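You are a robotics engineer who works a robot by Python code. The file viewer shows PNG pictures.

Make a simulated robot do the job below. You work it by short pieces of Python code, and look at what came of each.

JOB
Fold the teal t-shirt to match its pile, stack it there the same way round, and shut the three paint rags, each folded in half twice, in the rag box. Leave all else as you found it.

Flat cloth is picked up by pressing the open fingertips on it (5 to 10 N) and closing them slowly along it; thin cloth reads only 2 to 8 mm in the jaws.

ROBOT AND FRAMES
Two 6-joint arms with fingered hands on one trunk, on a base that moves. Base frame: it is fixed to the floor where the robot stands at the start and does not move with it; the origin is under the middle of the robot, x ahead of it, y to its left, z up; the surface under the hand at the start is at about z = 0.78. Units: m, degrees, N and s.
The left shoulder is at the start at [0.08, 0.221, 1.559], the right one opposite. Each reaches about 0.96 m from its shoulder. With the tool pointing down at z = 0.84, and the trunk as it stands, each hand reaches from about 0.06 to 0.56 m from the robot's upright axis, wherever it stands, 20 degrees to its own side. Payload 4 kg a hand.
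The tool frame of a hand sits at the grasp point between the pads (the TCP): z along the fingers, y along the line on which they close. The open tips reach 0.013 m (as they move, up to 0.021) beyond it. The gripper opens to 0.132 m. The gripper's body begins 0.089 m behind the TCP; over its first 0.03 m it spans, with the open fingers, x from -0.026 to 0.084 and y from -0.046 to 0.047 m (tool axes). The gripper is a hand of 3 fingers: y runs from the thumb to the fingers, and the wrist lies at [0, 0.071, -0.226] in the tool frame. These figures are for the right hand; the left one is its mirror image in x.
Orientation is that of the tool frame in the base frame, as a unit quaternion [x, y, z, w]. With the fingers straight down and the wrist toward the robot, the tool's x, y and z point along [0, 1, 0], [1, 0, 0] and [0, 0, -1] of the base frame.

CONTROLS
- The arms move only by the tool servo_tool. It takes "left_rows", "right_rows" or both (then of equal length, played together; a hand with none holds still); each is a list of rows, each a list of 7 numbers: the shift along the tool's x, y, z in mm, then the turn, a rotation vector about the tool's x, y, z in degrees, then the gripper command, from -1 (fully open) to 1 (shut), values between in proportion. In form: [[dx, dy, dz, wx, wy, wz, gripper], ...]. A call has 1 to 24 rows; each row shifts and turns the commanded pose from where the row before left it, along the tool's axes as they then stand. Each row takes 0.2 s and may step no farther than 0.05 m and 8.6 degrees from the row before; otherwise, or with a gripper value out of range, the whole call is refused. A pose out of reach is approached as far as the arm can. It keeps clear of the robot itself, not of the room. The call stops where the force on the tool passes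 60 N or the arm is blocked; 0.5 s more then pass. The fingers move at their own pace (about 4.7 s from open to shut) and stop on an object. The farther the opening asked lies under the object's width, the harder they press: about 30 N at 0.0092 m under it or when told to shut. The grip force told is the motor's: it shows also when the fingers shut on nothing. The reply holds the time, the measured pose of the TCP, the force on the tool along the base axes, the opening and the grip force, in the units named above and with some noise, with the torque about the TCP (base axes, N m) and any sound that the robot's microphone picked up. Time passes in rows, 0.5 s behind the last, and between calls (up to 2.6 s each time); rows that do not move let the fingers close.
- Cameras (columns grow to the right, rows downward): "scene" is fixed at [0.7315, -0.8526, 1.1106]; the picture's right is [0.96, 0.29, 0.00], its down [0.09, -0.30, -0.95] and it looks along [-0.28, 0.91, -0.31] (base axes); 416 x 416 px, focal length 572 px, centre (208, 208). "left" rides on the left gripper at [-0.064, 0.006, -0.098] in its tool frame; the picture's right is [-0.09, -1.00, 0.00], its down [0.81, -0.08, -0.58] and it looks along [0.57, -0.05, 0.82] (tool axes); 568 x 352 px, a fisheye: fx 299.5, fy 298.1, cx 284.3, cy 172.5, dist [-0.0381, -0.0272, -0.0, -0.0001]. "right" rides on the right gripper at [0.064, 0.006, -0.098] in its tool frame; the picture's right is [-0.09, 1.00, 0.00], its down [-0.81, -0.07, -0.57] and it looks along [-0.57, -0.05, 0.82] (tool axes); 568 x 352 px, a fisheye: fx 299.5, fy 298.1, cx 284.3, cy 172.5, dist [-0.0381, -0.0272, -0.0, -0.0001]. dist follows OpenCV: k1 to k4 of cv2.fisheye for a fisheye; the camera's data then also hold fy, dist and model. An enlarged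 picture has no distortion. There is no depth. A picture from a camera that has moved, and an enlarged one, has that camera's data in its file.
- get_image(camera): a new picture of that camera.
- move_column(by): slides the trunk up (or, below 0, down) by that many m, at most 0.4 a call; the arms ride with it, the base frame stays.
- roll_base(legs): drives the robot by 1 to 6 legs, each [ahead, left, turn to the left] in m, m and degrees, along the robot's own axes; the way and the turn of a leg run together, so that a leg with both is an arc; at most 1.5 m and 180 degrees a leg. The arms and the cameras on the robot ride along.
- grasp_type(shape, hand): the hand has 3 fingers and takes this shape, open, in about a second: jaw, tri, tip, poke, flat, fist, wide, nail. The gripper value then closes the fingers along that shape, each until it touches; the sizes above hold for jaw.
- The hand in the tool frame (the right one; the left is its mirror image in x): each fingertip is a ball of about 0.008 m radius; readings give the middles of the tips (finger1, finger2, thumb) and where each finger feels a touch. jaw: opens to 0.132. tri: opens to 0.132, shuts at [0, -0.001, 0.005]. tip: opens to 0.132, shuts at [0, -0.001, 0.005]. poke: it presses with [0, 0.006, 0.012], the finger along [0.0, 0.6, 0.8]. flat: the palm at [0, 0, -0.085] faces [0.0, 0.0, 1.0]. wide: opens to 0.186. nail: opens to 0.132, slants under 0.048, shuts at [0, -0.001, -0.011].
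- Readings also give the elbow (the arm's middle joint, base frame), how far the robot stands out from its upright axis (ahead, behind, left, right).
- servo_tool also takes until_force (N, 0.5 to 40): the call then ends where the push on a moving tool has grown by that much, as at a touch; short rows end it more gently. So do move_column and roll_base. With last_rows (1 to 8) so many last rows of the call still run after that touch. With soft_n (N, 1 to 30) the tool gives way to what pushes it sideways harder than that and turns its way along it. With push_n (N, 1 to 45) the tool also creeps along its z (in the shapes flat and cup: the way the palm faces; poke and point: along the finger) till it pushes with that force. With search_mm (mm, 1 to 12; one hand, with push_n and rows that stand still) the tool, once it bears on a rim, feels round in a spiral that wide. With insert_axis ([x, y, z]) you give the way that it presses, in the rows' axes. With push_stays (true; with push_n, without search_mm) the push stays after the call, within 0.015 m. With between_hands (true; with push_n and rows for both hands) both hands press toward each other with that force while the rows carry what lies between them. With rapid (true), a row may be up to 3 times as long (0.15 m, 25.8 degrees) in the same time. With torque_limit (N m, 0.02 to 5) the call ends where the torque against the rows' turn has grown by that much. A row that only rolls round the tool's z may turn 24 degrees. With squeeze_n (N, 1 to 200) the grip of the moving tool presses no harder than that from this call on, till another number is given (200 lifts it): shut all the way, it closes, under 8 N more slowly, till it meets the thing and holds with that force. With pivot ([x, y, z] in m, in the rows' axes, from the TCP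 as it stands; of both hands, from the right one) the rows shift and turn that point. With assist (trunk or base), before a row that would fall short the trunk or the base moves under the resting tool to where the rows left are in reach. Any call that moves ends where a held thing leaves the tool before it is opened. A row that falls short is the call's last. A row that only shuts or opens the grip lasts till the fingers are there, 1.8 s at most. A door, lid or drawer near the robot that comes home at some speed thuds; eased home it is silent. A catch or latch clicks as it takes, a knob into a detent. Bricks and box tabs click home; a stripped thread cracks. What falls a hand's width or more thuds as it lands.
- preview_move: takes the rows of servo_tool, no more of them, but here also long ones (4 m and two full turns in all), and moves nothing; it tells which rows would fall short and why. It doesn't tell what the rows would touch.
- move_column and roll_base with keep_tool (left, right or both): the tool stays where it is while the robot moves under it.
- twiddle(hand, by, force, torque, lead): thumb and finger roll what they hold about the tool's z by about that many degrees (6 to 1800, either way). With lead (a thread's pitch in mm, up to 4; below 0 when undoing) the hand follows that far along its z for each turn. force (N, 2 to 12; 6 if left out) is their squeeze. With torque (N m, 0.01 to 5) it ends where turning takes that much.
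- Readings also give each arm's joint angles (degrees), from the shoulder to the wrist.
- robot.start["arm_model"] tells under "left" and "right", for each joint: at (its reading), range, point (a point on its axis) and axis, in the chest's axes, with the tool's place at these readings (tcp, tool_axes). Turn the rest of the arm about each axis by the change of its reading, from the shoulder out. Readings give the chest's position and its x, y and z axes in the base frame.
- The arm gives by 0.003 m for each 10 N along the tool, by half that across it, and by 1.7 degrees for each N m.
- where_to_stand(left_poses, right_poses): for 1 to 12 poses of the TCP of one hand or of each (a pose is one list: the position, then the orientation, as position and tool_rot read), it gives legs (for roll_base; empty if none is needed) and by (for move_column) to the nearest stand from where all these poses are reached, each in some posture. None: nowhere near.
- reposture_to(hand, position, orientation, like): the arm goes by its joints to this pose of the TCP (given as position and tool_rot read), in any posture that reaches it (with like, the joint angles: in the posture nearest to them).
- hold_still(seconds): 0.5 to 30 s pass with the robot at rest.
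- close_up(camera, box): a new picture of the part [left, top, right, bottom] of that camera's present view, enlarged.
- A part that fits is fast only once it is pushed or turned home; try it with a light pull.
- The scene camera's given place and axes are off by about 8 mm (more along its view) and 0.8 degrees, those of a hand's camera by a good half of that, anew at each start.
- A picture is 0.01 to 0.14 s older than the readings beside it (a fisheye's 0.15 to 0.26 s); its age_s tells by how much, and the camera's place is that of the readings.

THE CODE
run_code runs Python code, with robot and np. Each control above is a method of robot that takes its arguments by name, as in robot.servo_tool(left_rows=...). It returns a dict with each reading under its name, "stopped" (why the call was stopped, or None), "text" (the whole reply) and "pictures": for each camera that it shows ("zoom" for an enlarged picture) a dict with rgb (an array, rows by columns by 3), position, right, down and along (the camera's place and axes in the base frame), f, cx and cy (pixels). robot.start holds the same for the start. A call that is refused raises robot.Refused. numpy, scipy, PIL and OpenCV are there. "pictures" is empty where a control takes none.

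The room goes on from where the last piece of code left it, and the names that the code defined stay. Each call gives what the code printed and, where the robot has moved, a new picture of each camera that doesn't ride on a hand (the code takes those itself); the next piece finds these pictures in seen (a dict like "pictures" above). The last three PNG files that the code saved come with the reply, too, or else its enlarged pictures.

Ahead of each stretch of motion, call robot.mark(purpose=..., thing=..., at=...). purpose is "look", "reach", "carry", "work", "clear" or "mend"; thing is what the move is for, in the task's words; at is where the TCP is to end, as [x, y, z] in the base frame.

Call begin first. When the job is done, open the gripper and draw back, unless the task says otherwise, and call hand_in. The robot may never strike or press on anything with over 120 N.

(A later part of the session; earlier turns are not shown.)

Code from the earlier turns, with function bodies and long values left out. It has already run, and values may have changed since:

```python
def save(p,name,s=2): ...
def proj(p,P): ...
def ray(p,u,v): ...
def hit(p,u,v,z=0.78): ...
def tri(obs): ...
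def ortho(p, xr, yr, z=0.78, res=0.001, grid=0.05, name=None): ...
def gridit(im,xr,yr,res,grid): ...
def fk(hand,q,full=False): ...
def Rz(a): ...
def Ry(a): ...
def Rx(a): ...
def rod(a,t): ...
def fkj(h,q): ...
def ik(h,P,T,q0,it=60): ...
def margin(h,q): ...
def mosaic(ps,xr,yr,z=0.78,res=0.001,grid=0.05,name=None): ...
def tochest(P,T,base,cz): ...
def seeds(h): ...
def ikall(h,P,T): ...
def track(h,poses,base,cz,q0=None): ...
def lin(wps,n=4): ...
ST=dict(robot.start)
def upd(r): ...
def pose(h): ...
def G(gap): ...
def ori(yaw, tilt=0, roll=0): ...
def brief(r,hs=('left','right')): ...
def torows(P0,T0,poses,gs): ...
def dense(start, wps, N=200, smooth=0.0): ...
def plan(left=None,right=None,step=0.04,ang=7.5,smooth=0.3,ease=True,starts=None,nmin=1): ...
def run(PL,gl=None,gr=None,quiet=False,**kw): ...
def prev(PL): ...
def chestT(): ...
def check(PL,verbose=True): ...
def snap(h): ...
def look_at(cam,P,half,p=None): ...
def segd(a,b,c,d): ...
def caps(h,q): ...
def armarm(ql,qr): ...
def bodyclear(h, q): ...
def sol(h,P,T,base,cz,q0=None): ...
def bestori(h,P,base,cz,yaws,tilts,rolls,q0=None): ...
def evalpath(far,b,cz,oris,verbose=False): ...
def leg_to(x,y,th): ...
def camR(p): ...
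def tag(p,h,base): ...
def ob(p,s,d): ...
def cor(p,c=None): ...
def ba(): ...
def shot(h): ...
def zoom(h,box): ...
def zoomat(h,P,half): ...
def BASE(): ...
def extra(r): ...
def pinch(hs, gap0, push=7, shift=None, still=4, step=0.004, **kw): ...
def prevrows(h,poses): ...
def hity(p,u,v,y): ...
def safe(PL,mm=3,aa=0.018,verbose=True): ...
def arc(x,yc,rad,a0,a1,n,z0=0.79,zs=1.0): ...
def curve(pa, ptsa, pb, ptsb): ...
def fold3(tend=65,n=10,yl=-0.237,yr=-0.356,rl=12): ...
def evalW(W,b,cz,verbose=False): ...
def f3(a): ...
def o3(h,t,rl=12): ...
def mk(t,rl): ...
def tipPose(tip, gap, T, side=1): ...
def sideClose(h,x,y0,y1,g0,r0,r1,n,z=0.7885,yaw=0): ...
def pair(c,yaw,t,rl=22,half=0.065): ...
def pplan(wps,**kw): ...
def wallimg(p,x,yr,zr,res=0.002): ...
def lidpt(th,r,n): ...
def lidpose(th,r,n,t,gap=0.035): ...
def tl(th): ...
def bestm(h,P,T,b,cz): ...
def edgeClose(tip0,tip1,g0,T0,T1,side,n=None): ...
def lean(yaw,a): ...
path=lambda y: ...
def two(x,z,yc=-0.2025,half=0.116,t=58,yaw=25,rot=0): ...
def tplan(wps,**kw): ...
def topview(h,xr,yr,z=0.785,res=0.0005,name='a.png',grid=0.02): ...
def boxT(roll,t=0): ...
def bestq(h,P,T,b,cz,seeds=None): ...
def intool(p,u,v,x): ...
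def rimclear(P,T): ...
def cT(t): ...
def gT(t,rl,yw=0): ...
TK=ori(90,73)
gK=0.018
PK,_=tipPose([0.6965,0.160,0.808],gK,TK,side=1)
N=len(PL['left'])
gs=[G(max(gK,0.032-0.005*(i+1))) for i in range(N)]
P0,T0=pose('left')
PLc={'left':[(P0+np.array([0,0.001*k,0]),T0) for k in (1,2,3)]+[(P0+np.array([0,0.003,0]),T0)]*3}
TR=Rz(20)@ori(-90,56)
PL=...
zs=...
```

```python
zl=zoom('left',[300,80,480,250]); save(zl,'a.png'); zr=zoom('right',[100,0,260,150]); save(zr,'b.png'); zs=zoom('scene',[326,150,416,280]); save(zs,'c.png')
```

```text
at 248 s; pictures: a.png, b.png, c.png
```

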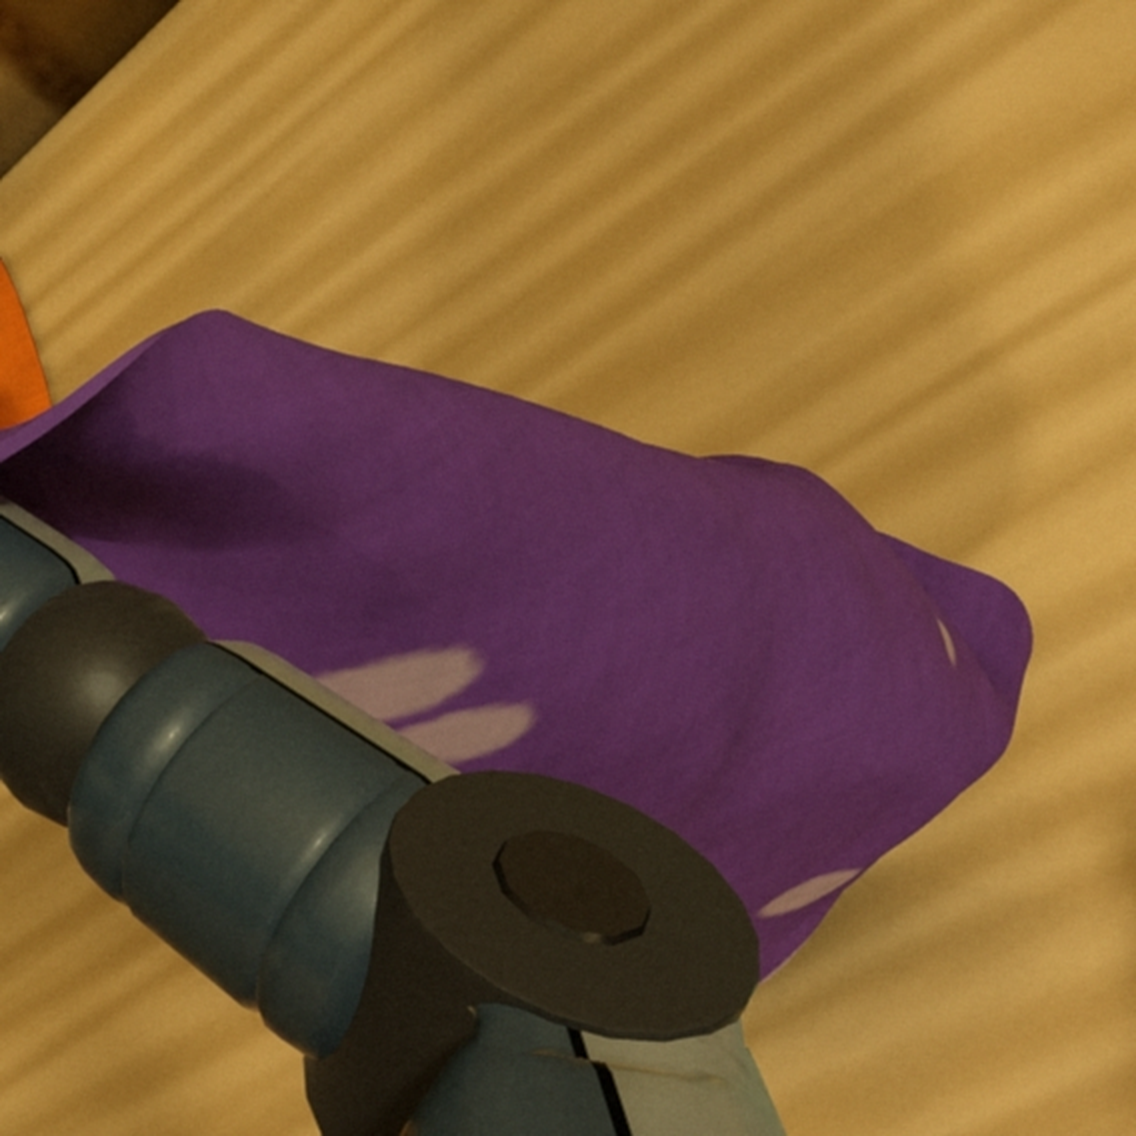

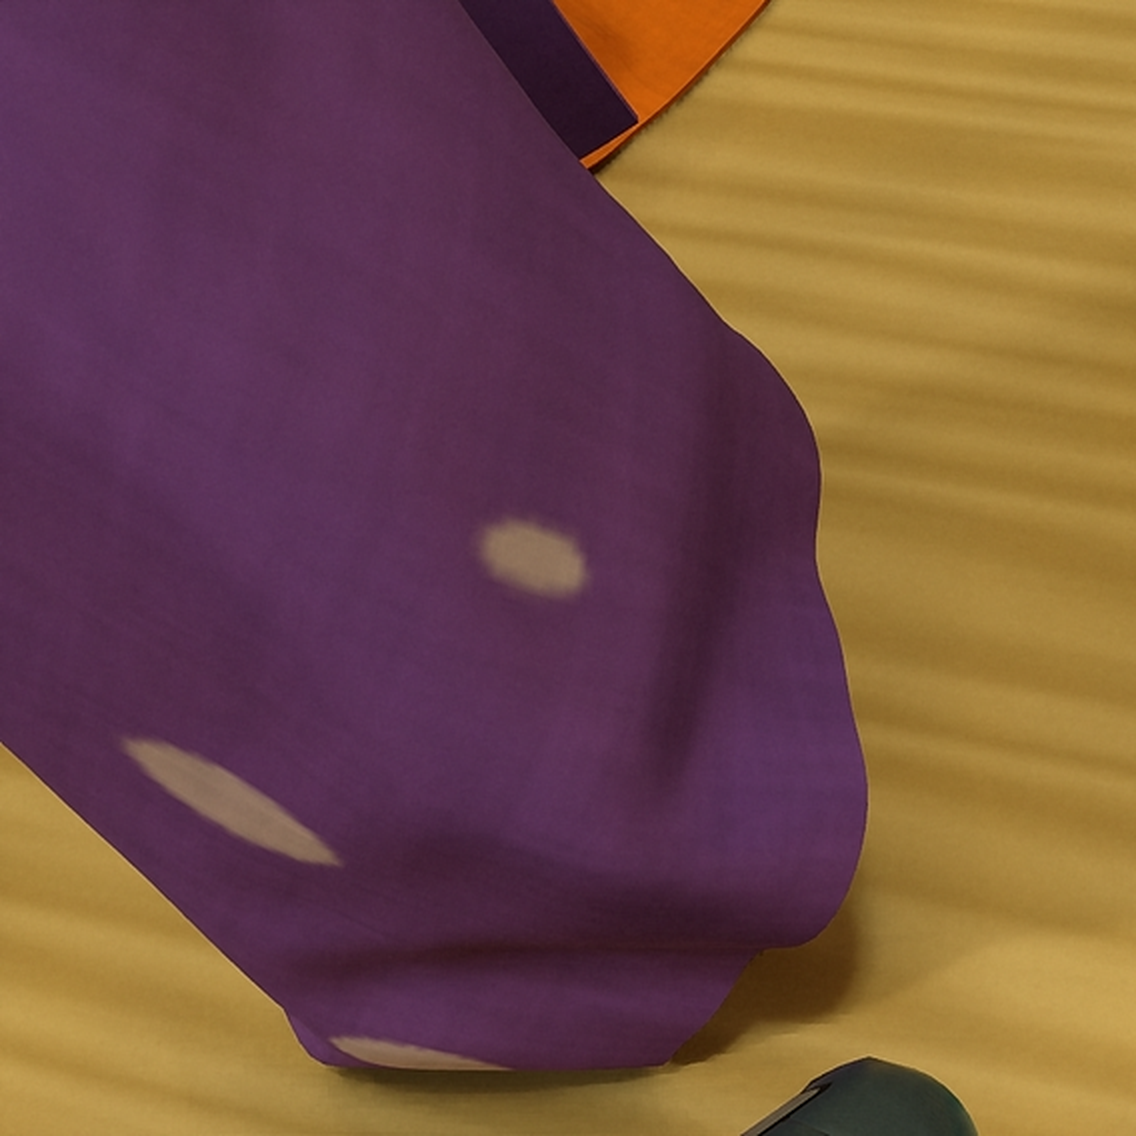

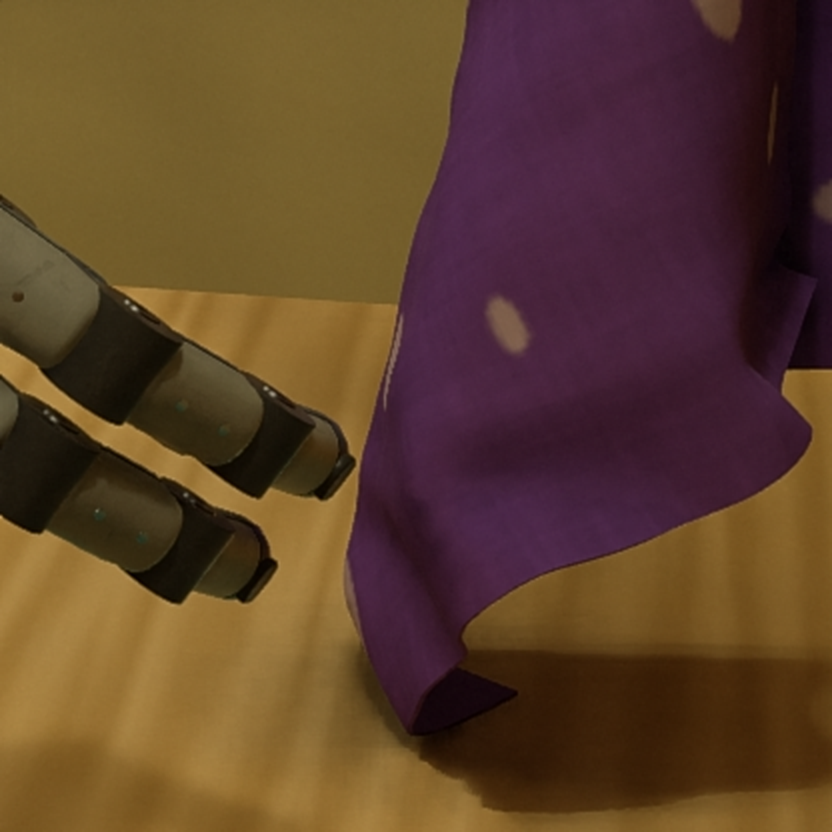

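```python
zl=zoom('left',[300,80,480,250]); save(zl,'a.png'); zr=zoom('right',[100,0,260,150]); save(zr,'b.png'); zs=zoom('scene',[296,10,416,280]); save(zs,'c.png')
```

```text
at 248 s; pictures: a.png, b.png, c.png
```

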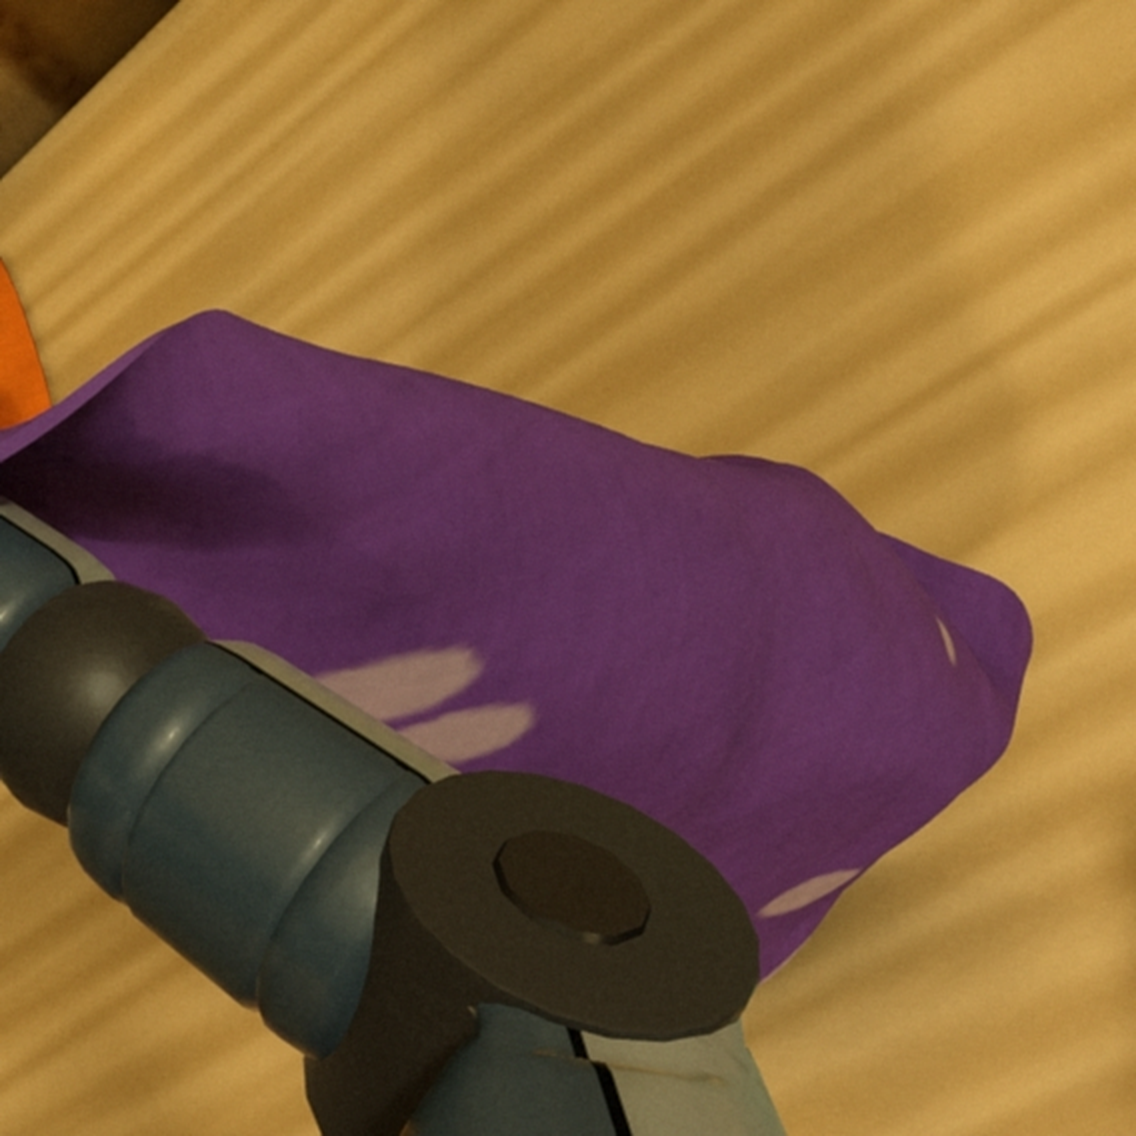

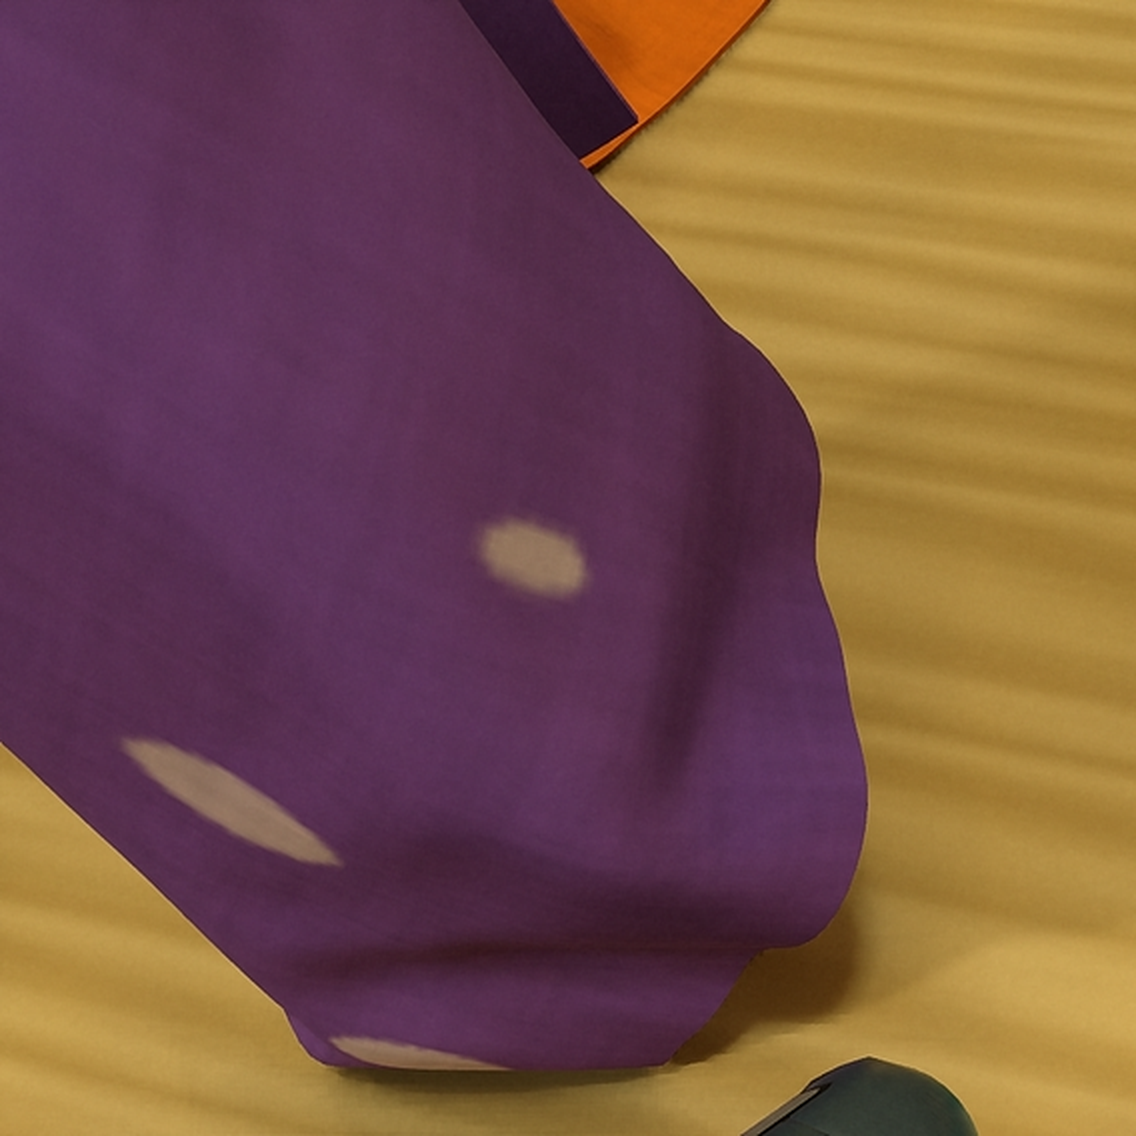

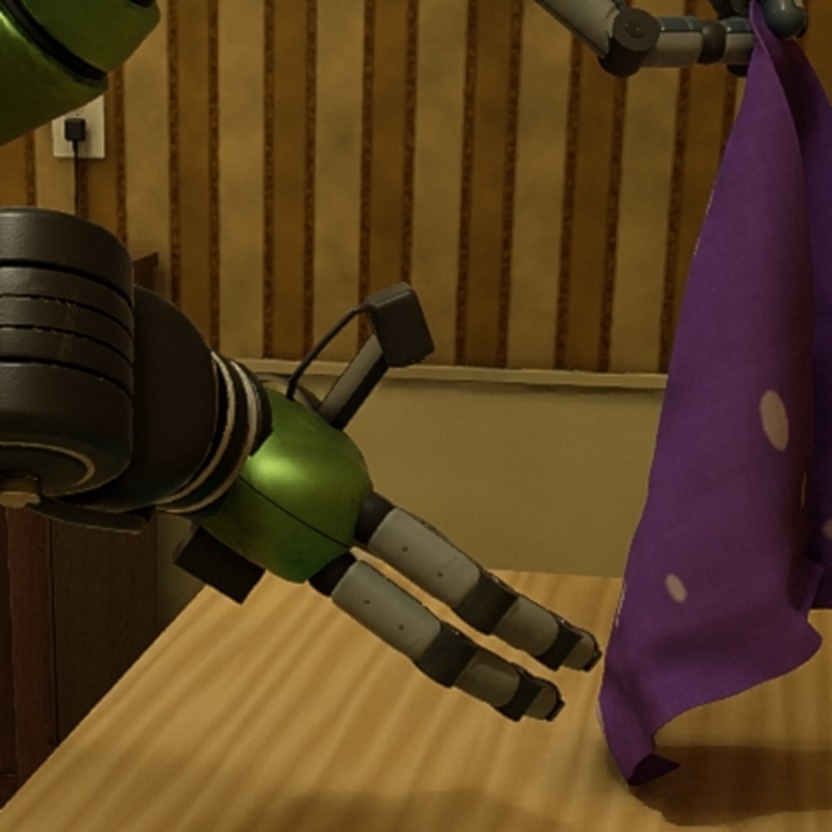

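```python
for z in (0.84,0.85,0.86,0.87): print(z,hit(zr,319,60,z).round(3),np.linalg.norm(hit(zr,319,60,z)-pose('left')[0]).round(3))
print('bottom edge',tri([(zr,295,80),(zs,415,304)]))
print('spot',tri([(zr,266,279),(zs,338,294)]),'lip',tri([(zr,415,465),(zs,380,333)]))
b=BASE()
for rz in (-30,-45,-60,-75):
    for P in ([0.725,-0.05,1.11],[0.73,-0.08,1.11],[0.72,-0.1,1.11]):
        print(rz,P,[(m,[int(a) for a in q]) for m,q in bestq('left',P,Rz(rz)@ori(40,57),b,1.45,seeds=[ST['left_joint angles']])], [(m,[int(a) for a in q]) for m,q in bestq('left',P,Rz(rz/2)@ori(40+rz/2,57),b,1.45,seeds=[ST['left_joint angles']])])
```

```text
0.84 [ 0.859 -0.032  0.84 ] 0.301
0.85 [ 0.844 -0.045  0.85 ] 0.285
0.86 [ 0.829 -0.057  0.86 ] 0.27
0.87 [ 0.815 -0.07   0.87 ] 0.256
bottom edge (array([ 0.7816, -0.0878,  0.8808]), [0.00499873804586194, 0.004998738045862041])
spot (array([ 0.7165, -0.1152,  0.8885]), [0.0003383820923998856, 0.0003383820923996172]) lip (array([ 0.731 , -0.1275,  0.846 ]), [0.025811132507176825, 0.02581113250717685])
-30 [0.725, -0.05, 1.11] [] []
-30 [0.73, -0.08, 1.11] [] []
-30 [0.72, -0.1, 1.11] [] []
-45 [0.725, -0.05, 1.11] [] []
-45 [0.73, -0.08, 1.11] [] []
-45 [0.72, -0.1, 1.11] [] []
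-60 [0.725, -0.05, 1.11] [] []
-60 [0.73, -0.08, 1.11] [] []
-60 [0.72, -0.1, 1.11] [] []
-75 [0.725, -0.05, 1.11] [] []
-75 [0.73, -0.08, 1.11] [] []
-75 [0.72, -0.1, 1.11] [] []
at 248 s; pictures: none, as the robot has not moved
```

```python
def two2(x,z,yc=-0.2025,half=0.116,t=58,yaw=25,rot=0,lt=22,lyaw=148):
    a,b_=two(x,z,yc,half,t,yaw,rot); return (a[0],Rz(rot)@ori(lyaw,lt)),b_
cp,cR=chestT()
for lyaw,lt in ((148,22),(140,25),(155,15)):
    ql=np.array([0,0,0,110,20,-70,130.]); qr=np.array([0,0,0,130,-10,-100,-20.]); print(lyaw,lt)
    for w in [two2(0.72,1.08,lt=lt,lyaw=lyaw),two2(0.675,1.045,lt=lt,lyaw=lyaw),two2(0.735,1.012,lt=lt,lyaw=lyaw),two2(0.835,0.912,lt=lt,lyaw=lyaw),two2(0.795,0.892,t=52,lt=lt,lyaw=lyaw),two2(0.748,0.848,t=42,lt=lt,lyaw=lyaw),two2(0.724,0.807,t=32,lt=lt,lyaw=lyaw)]:
        ql,e1=ik('left',cR.T@(w[0][0]-cp),cR.T@w[0][1],ql,60); qr,e2=ik('right',cR.T@(w[1][0]-cp),cR.T@w[1][1],qr,60)
        print('  ',np.round(ql),round(e1,3),round(margin('left',ql)),round(margin('right',qr)),'aa %.3f'%armarm(ql,qr),'body %.3f'%bodyclear('left',ql))
```

```text
148 22
   [-10.  -2.   0. 132.  13. -72. 156.] 0.0 15 12 aa 0.129 body 0.079
   [-11. -12.   0. 135.  12. -65. 155.] 0.0 12 12 aa 0.129 body 0.070
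   [ -9.  -5.   0. 123.  14. -60. 152.] 0.0 20 24 aa 0.129 body 0.086
   [ -7.   6.   0.  93.  21. -43. 142.] 0.0 30 41 aa 0.129 body 0.102
   [ -8.   0.   0.  96.  21. -40. 142.] 0.0 30 36 aa 0.125 body 0.101
   [ -9.  -7.   0.  96.  23. -33. 139.] 0.0 33 30 aa 0.120 body 0.106
   [ -9.  -9.   0.  92.  28. -27. 134.] 0.0 38 25 aa 0.117 body 0.101
140 25
   [ -8.  -3.   0. 133.  19. -71. 145.] 0.0 14 12 aa 0.127 body 0.079
   [-10. -13.   0. 135.  18. -64. 144.] 0.0 12 12 aa 0.127 body 0.070
   [ -8.  -6.   0. 123.  21. -59. 140.] 0.0 24 24 aa 0.127 body 0.087
   [ -6.   6.   0.  93.  29. -43. 128.] 0.0 44 41 aa 0.127 body 0.103
   [ -7.  -1.   0.  97.  30. -41. 127.] 0.0 45 36 aa 0.123 body 0.102
   [ -8.  -7.   0.  96.  33. -34. 123.] 0.0 49 30 aa 0.119 body 0.107
   [ -8. -10.   0.  91.  40. -28. 115.] 0.0 56 25 aa 0.116 body 0.098
155 15
   [-10.   2.   0. 130.   8. -79. 165.] 0.0 7 12 aa 0.133 body 0.087
   [-12.  -8.   0. 134.   7. -73. 165.] 0.0 7 12 aa 0.133 body 0.072
   [-10.  -1.   0. 121.   9. -67. 163.] 0.0 9 24 aa 0.133 body 0.091
   [ -8.  10.   0.  91.  13. -48. 156.] 0.0 16 41 aa 0.133 body 0.104
   [ -8.   3.   0.  95.  13. -46. 156.] 0.0 16 36 aa 0.129 body 0.100
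   [ -9.  -4.   0.  96.  13. -40. 156.] 0.0 16 30 aa 0.123 body 0.104
   [-10.  -6.   0.  92.  15. -33. 154.] 0.0 18 25 aa 0.119 body 0.106
at 248 s; pictures: none, as the robot has not moved
```

```python
PL,_=plan(left=[(np.array([0.74,-0.045,1.118]),ori(95,42)),(np.array([0.755,-0.05,1.118]),ori(153,25))],step=0.02,ang=7)
if safe(PL):
    robot.mark(purpose='work',thing='purple paint rag',at=[0.755,-0.05,1.118])
    r=run(PL)
```

```text
left rows 18 min margin 9 bad [] end q [ -4.   4.   0. 132.  15. -74. 156.]
arm-arm min 0.179 at 0
t=252.4 stopped=None
  left p=[0.7551, -0.0503, 1.1186] F=[0.8, 0.2, -0.1] gap=0.0 gf=30.0 q=[-3.4, 2.9, 0.0, 132.7, 14.9, -73.3, 155.8]
at 252 s; pictures: scene
```

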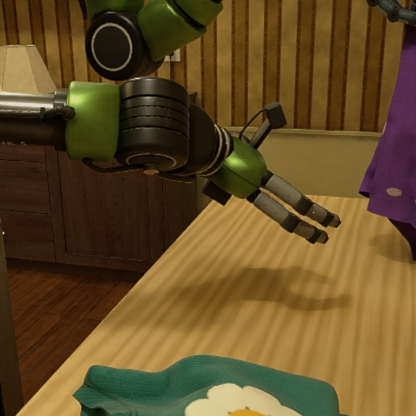

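```python
save(shot('left'),'a.png'); save(shot('right'),'b.png'); zs=zoom('scene',[296,0,416,280]); save(zs,'c.png')
```

```text
at 255 s; pictures: a.png, b.png, c.png
```

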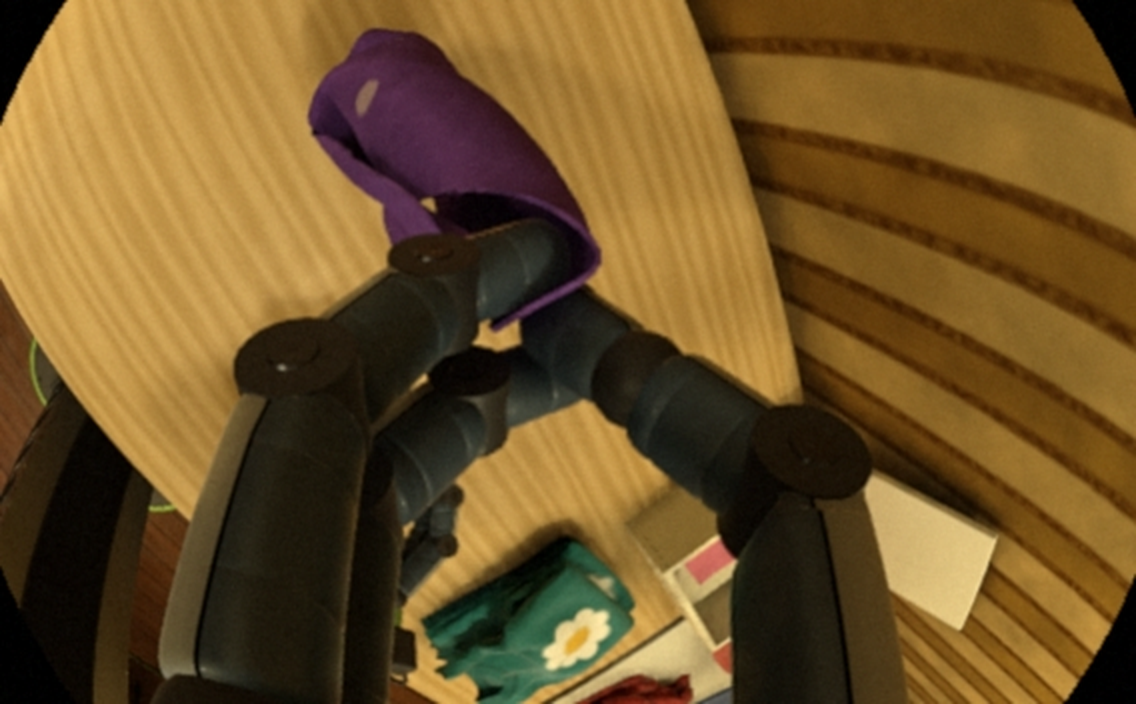

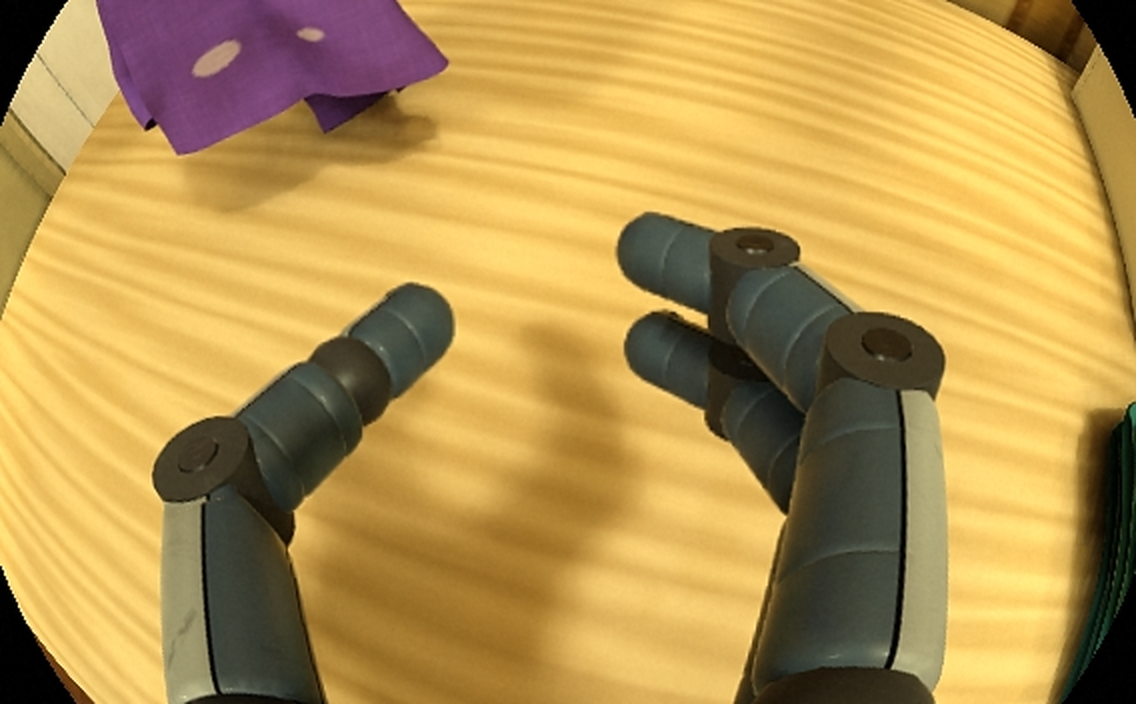

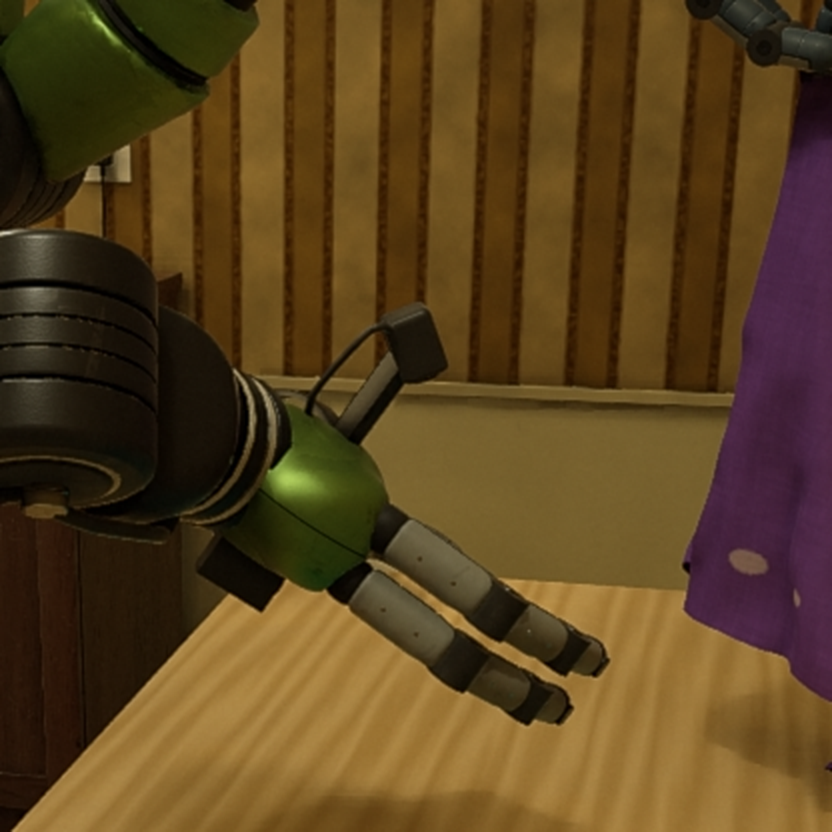

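```python
zr=zoom('right',[45,15,165,100]); save(zr,'a.png'); zs=zoom('scene',[346,165,416,235]); save(zs,'b.png'); zl=zoom('left',[140,10,240,135]); save(zl,'c.png')
```

```text
at 257 s; pictures: a.png, b.png, c.png
```

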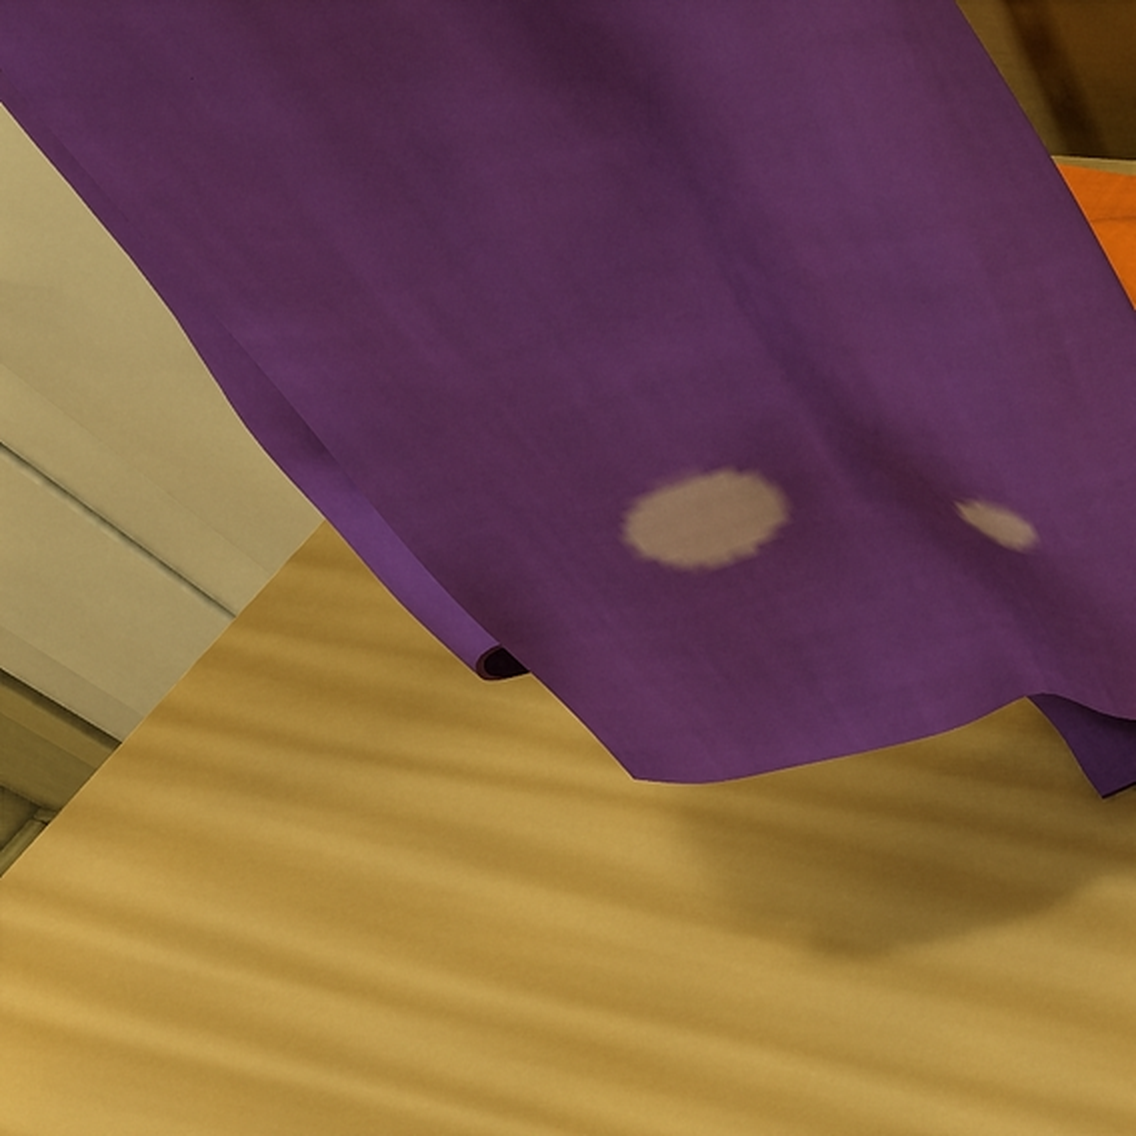

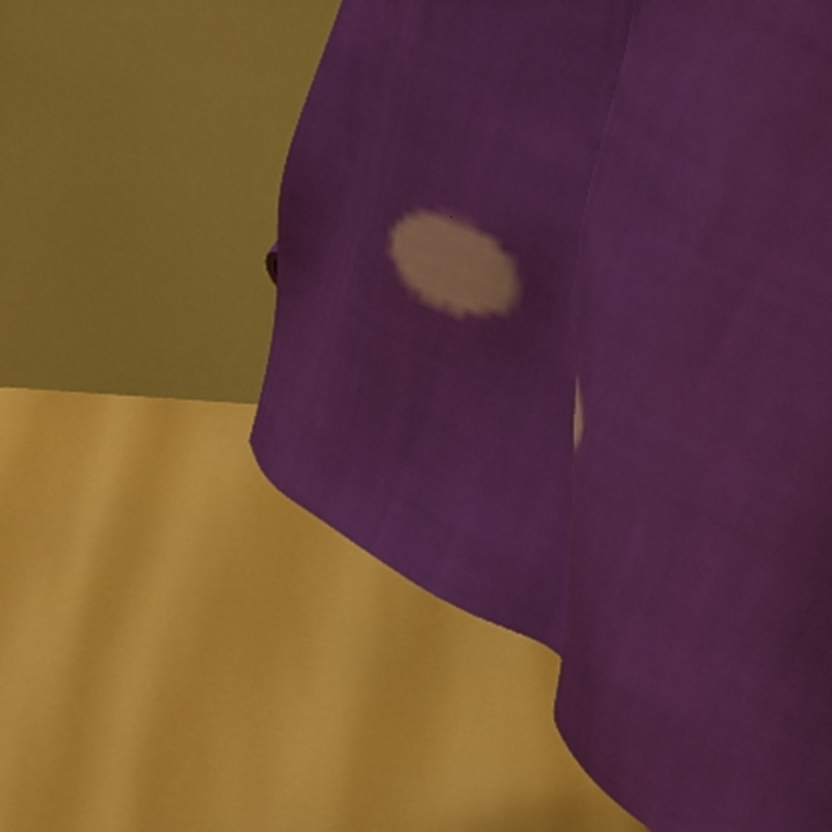

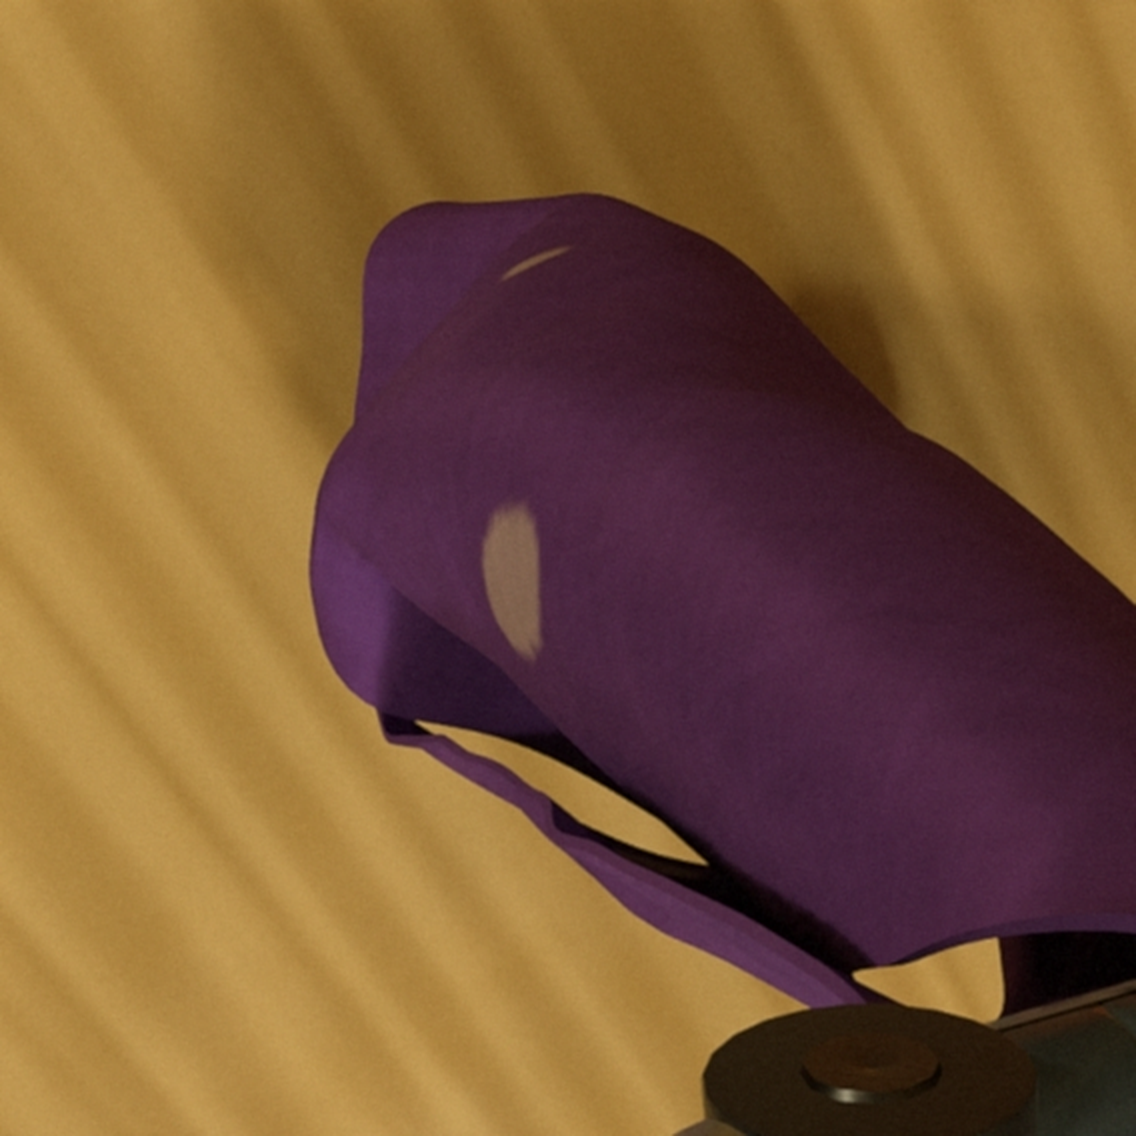

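```python
C1=tri([(zr,317,389),(zs,125,220.5)]); print('corner',C1)
print('tube',tri([(zr,239,332),(zs,133.5,131)]))
print('spot',tri([(zr,353,260),(zs,227.5,131.5)]))
print('lower edge'); _=curve(zs,[(135,241),(170,267),(220,299),(280,328)],zr,[(317,389),(350,392),(400,382),(470,367),(515,348)])
print('side edge'); _=curve(zs,[(132,190),(138,150),(140,100),(152,55),(170,2)],zr,[(317,389),(290,360),(265,335),(225,298),(185,250),(150,205),(110,160),(65,128),(0,50)])
print(proj(zl,C1[0])*2)
```

```text
corner (array([ 0.7165, -0.0146,  0.8562]), [0.0005004241191229525, 0.0005004241191230487])
tube (array([ 0.7168, -0.0083,  0.8777]), [0.0005554871451972131, 0.0005554871451969898])
spot (array([ 0.7388, -0.0489,  0.8903]), [0.0004514980148552575, 0.00045149801485550804])
lower edge
[ 0.7194 -0.024   0.854 ] 0.0005
[ 0.7278 -0.0059  0.8419] 0.0001
[ 0.7402 -0.0384  0.8451] 0.0
[ 0.7539 -0.0607  0.8464] 0.0001
side edge
[ 0.7173 -0.0157  0.864 ] 0.0002
[ 0.718  -0.0164  0.8747] 0.0001
[ 0.7177 -0.0188  0.888 ] 0.0
[ 0.7196 -0.019   0.8994] 0.0002
[ 0.7229 -0.0196  0.9131] 0.0001
[358.8145 665.0538]
at 257 s; pictures: none, as the robot has not moved
```

```python
cp,cR=chestT(); qL=np.array(ST['left_joint angles']); qR0=np.array(ST['right_joint angles'])
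for t in (56,70):
    q=qR0.copy()
    for hd in (10,0,-10,-20,-30,-40,-50):
        T=Rz(hd)@ori(-90,t); out=[]
        for back in (0,0.05):
            P,_=tipPose([0.732,-0.020,0.864],0.03,T,side=-1); P=P-back*T[:,2]
            q,e=ik('right',cR.T@(P-cp),cR.T@T,q,80); out.append('m %d aa %.3f body %.3f e %.3f'%(margin('right',q),armarm(qL,q),bodyclear('right',q),e))
        print(t,hd,np.round(q),out)
```

```text
56 10 [-50.  -0.   0.  87.  13. -23.  99.] ['m 59 aa 0.123 body 0.068 e 0.000', 'm 57 aa 0.099 body 0.082 e 0.000']
56 0 [-55.   3.   0.  84. -23. -24. 139.] ['m 39 aa 0.103 body 0.060 e 0.000', 'm 32 aa 0.066 body 0.072 e 0.000']
56 -10 [-60.   8.   0.  78. -46. -32. 166.] ['m 3 aa 0.078 body 0.050 e 0.000', 'm 5 aa 0.038 body 0.056 e 0.000']
56 -20 [-63.  14.   0.  70. -58. -41. 172.] ['m 0 aa 0.052 body 0.041 e 0.069', 'm 0 aa 0.014 body 0.040 e 0.049']
56 -30 [-66.  22.   0.  58. -65. -50. 172.] ['m 0 aa 0.024 body 0.031 e 0.132', 'm 0 aa -0.009 body 0.026 e 0.107']
56 -40 [-67.  36.   0.  35. -72. -57. 172.] ['m 0 aa -0.044 body 0.031 e 0.252', 'm 0 aa -0.044 body 0.010 e 0.181']
56 -50 [-69.  59.   0.  16. -80. -66. 172.] ['m 0 aa -0.100 body 0.046 e 0.347', 'm 0 aa -0.072 body 0.030 e 0.326']
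70 10 [-53.  -1.   0.  78. 144.   2. -40.] ['m 40 aa 0.147 body 0.068 e 0.000', 'm 20 aa 0.126 body 0.088 e 0.000']
70 0 [-59.   3.   0.  73.  97.  17.  11.] ['m 47 aa 0.118 body 0.057 e 0.000', 'm 47 aa 0.090 body 0.071 e 0.000']
70 -10 [-64.   9.   0.  66.  94.  31.  18.] ['m 41 aa 0.089 body 0.045 e 0.000', 'm 42 aa 0.058 body 0.050 e 0.000']
70 -20 [-67.  17.   0.  55.  93.  44.  24.] ['m 31 aa 0.060 body 0.035 e 0.000', 'm 38 aa 0.030 body 0.033 e 0.000']
70 -30 [-69.  28.   0.  37.  91.  54.  33.] ['m 13 aa 0.025 body 0.023 e 0.000', 'm 20 aa -0.003 body 0.011 e 0.000']
70 -40 [-69.  52.   0.  16.  85.  62.  58.] ['m 0 aa -0.089 body 0.042 e 0.050', 'm 0 aa -0.114 body 0.020 e 0.050']
70 -50 [-69.  57.   0.  16.  92.  69.  57.] ['m 0 aa -0.113 body 0.045 e 0.288', 'm 0 aa -0.080 body 0.027 e 0.304']
at 257 s; pictures: none, as the robot has not moved
```

```python
nT=np.array([-0.81,0.52,0.27])
for P in ([0.745,-0.05,1.118],[0.745,0.0,1.118]):
  for t,rl in ((25,0),(25,-15),(25,-30),(40,-15),(40,-30),(10,-30),(55,-20),(55,0)):
    q=qL.copy(); last=None
    for yaw in range(150,260,5):
        T=ori(yaw,t,rl); q2,e=ik('left',cR.T@(np.array(P)-cp),cR.T@T,q,80)
        if e>1e-3 or margin('left',q2)<4: break
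        q=q2; n=T@nT; last=(yaw,np.round(q),round(np.degrees(np.arctan2(n[1],n[0]))),round(np.degrees(np.arctan2(T[1,1],T[0,1]))%360),n[2].round(2))
    print(P[1],t,rl,last)
```

```text
-0.05 25 0 (160, array([ -5.,   2.,   0., 134.,   9., -72., 164.]), 95, 158, np.float64(-0.33))
-0.05 25 -15 (160, array([  3.,   0.,   0., 133.,  24., -68., 168.]), 95, 165, np.float64(-0.57))
-0.05 25 -30 (155, array([ 11.,  -1.,   0., 129.,  43., -65., 164.]), 90, 168, np.float64(-0.74))
-0.05 40 -15 (160, array([  1., -10.,   0., 135.,  24., -45., 162.]), 89, 166, np.float64(-0.57))
-0.05 40 -30 (160, array([  7., -11.,   0., 132.,  38., -41., 164.]), 89, 180, np.float64(-0.77))
-0.05 10 -30 (150, array([ 13.,   9.,   0., 122.,  49., -83., 165.]), 90, 157, np.float64(-0.72))
-0.05 55 -20 (160, array([ -1., -18.,   0., 131.,  35., -18., 151.]), 83, 174, np.float64(-0.63))
-0.05 55 0 (165, array([ -8., -18.,   0., 133.,   6., -21., 162.]), 87, 155, np.float64(-0.39))
0.0 25 0 (165, array([  3.,   1.,   0., 134.,  13., -72., 163.]), 99, 164, np.float64(-0.37))
0.0 25 -15 (165, array([ 11.,   1.,   0., 132.,  28., -70., 167.]), 101, 171, np.float64(-0.59))
0.0 25 -30 (160, array([ 19.,   0.,   0., 128.,  46., -68., 165.]), 97, 173, np.float64(-0.76))
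0.0 40 -15 (170, array([  9., -10.,   0., 135.,  25., -46., 168.]), 99, 180, np.float64(-0.66))
0.0 40 -30 (165, array([ 16., -10.,   0., 131.,  44., -46., 163.]), 95, 187, np.float64(-0.8))
0.0 10 -30 (155, array([ 19.,  11.,   0., 120.,  50., -86., 166.]), 97, 162, np.float64(-0.73))
0.0 55 -20 (170, array([  8., -18.,   0., 131.,  38., -21., 157.]), 89, 191, np.float64(-0.74))
0.0 55 0 (175, array([  1., -18.,   0., 133.,  13., -20., 164.]), 92, 171, np.float64(-0.52))
at 257 s; pictures: none, as the robot has not moved
```

```python
TR=Rz(5)@ori(-90,55); gR=0.03
def thumbAt(p,T=None,g=None): return tipPose(p,gR if g is None else g,TR if T is None else T,side=-1)
PL,_=plan(right=[(np.array([0.672,-0.11,0.865]),Rz(13)@ori(-90,55)),thumbAt([0.688,-0.008,0.846]),thumbAt([0.708,-0.006,0.843])],step=0.022,ang=5)
if safe(PL):
    robot.mark(purpose='reach',thing='purple paint rag',at=[0.728,-0.043,0.865])
    r=run(PL,gr=G(gR))
    save(shot('right'),'a.png'); zr=zoomat('right',[0.725,-0.02,0.865],75); save(zr,'b.png'); zs=zoom('scene',[326,160,416,240]); save(zs,'c.png')
```

```text
right rows 11 min margin 45 bad [] end q [-52.   7.   0.  71.  -6. -14. 121.]
arm-arm min 0.104 at 9
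t=259.3 stopped=None
  right p=[0.7068, -0.0291, 0.8446] F=[1.0, -2.8, 1.2] gap=0.0291 gf=0.0 q=[-52.5, 7.0, 0.0, 71.0, -8.1, -14.0, 122.8]
at 259 s; pictures: scene, a.png, b.png, c.png
```

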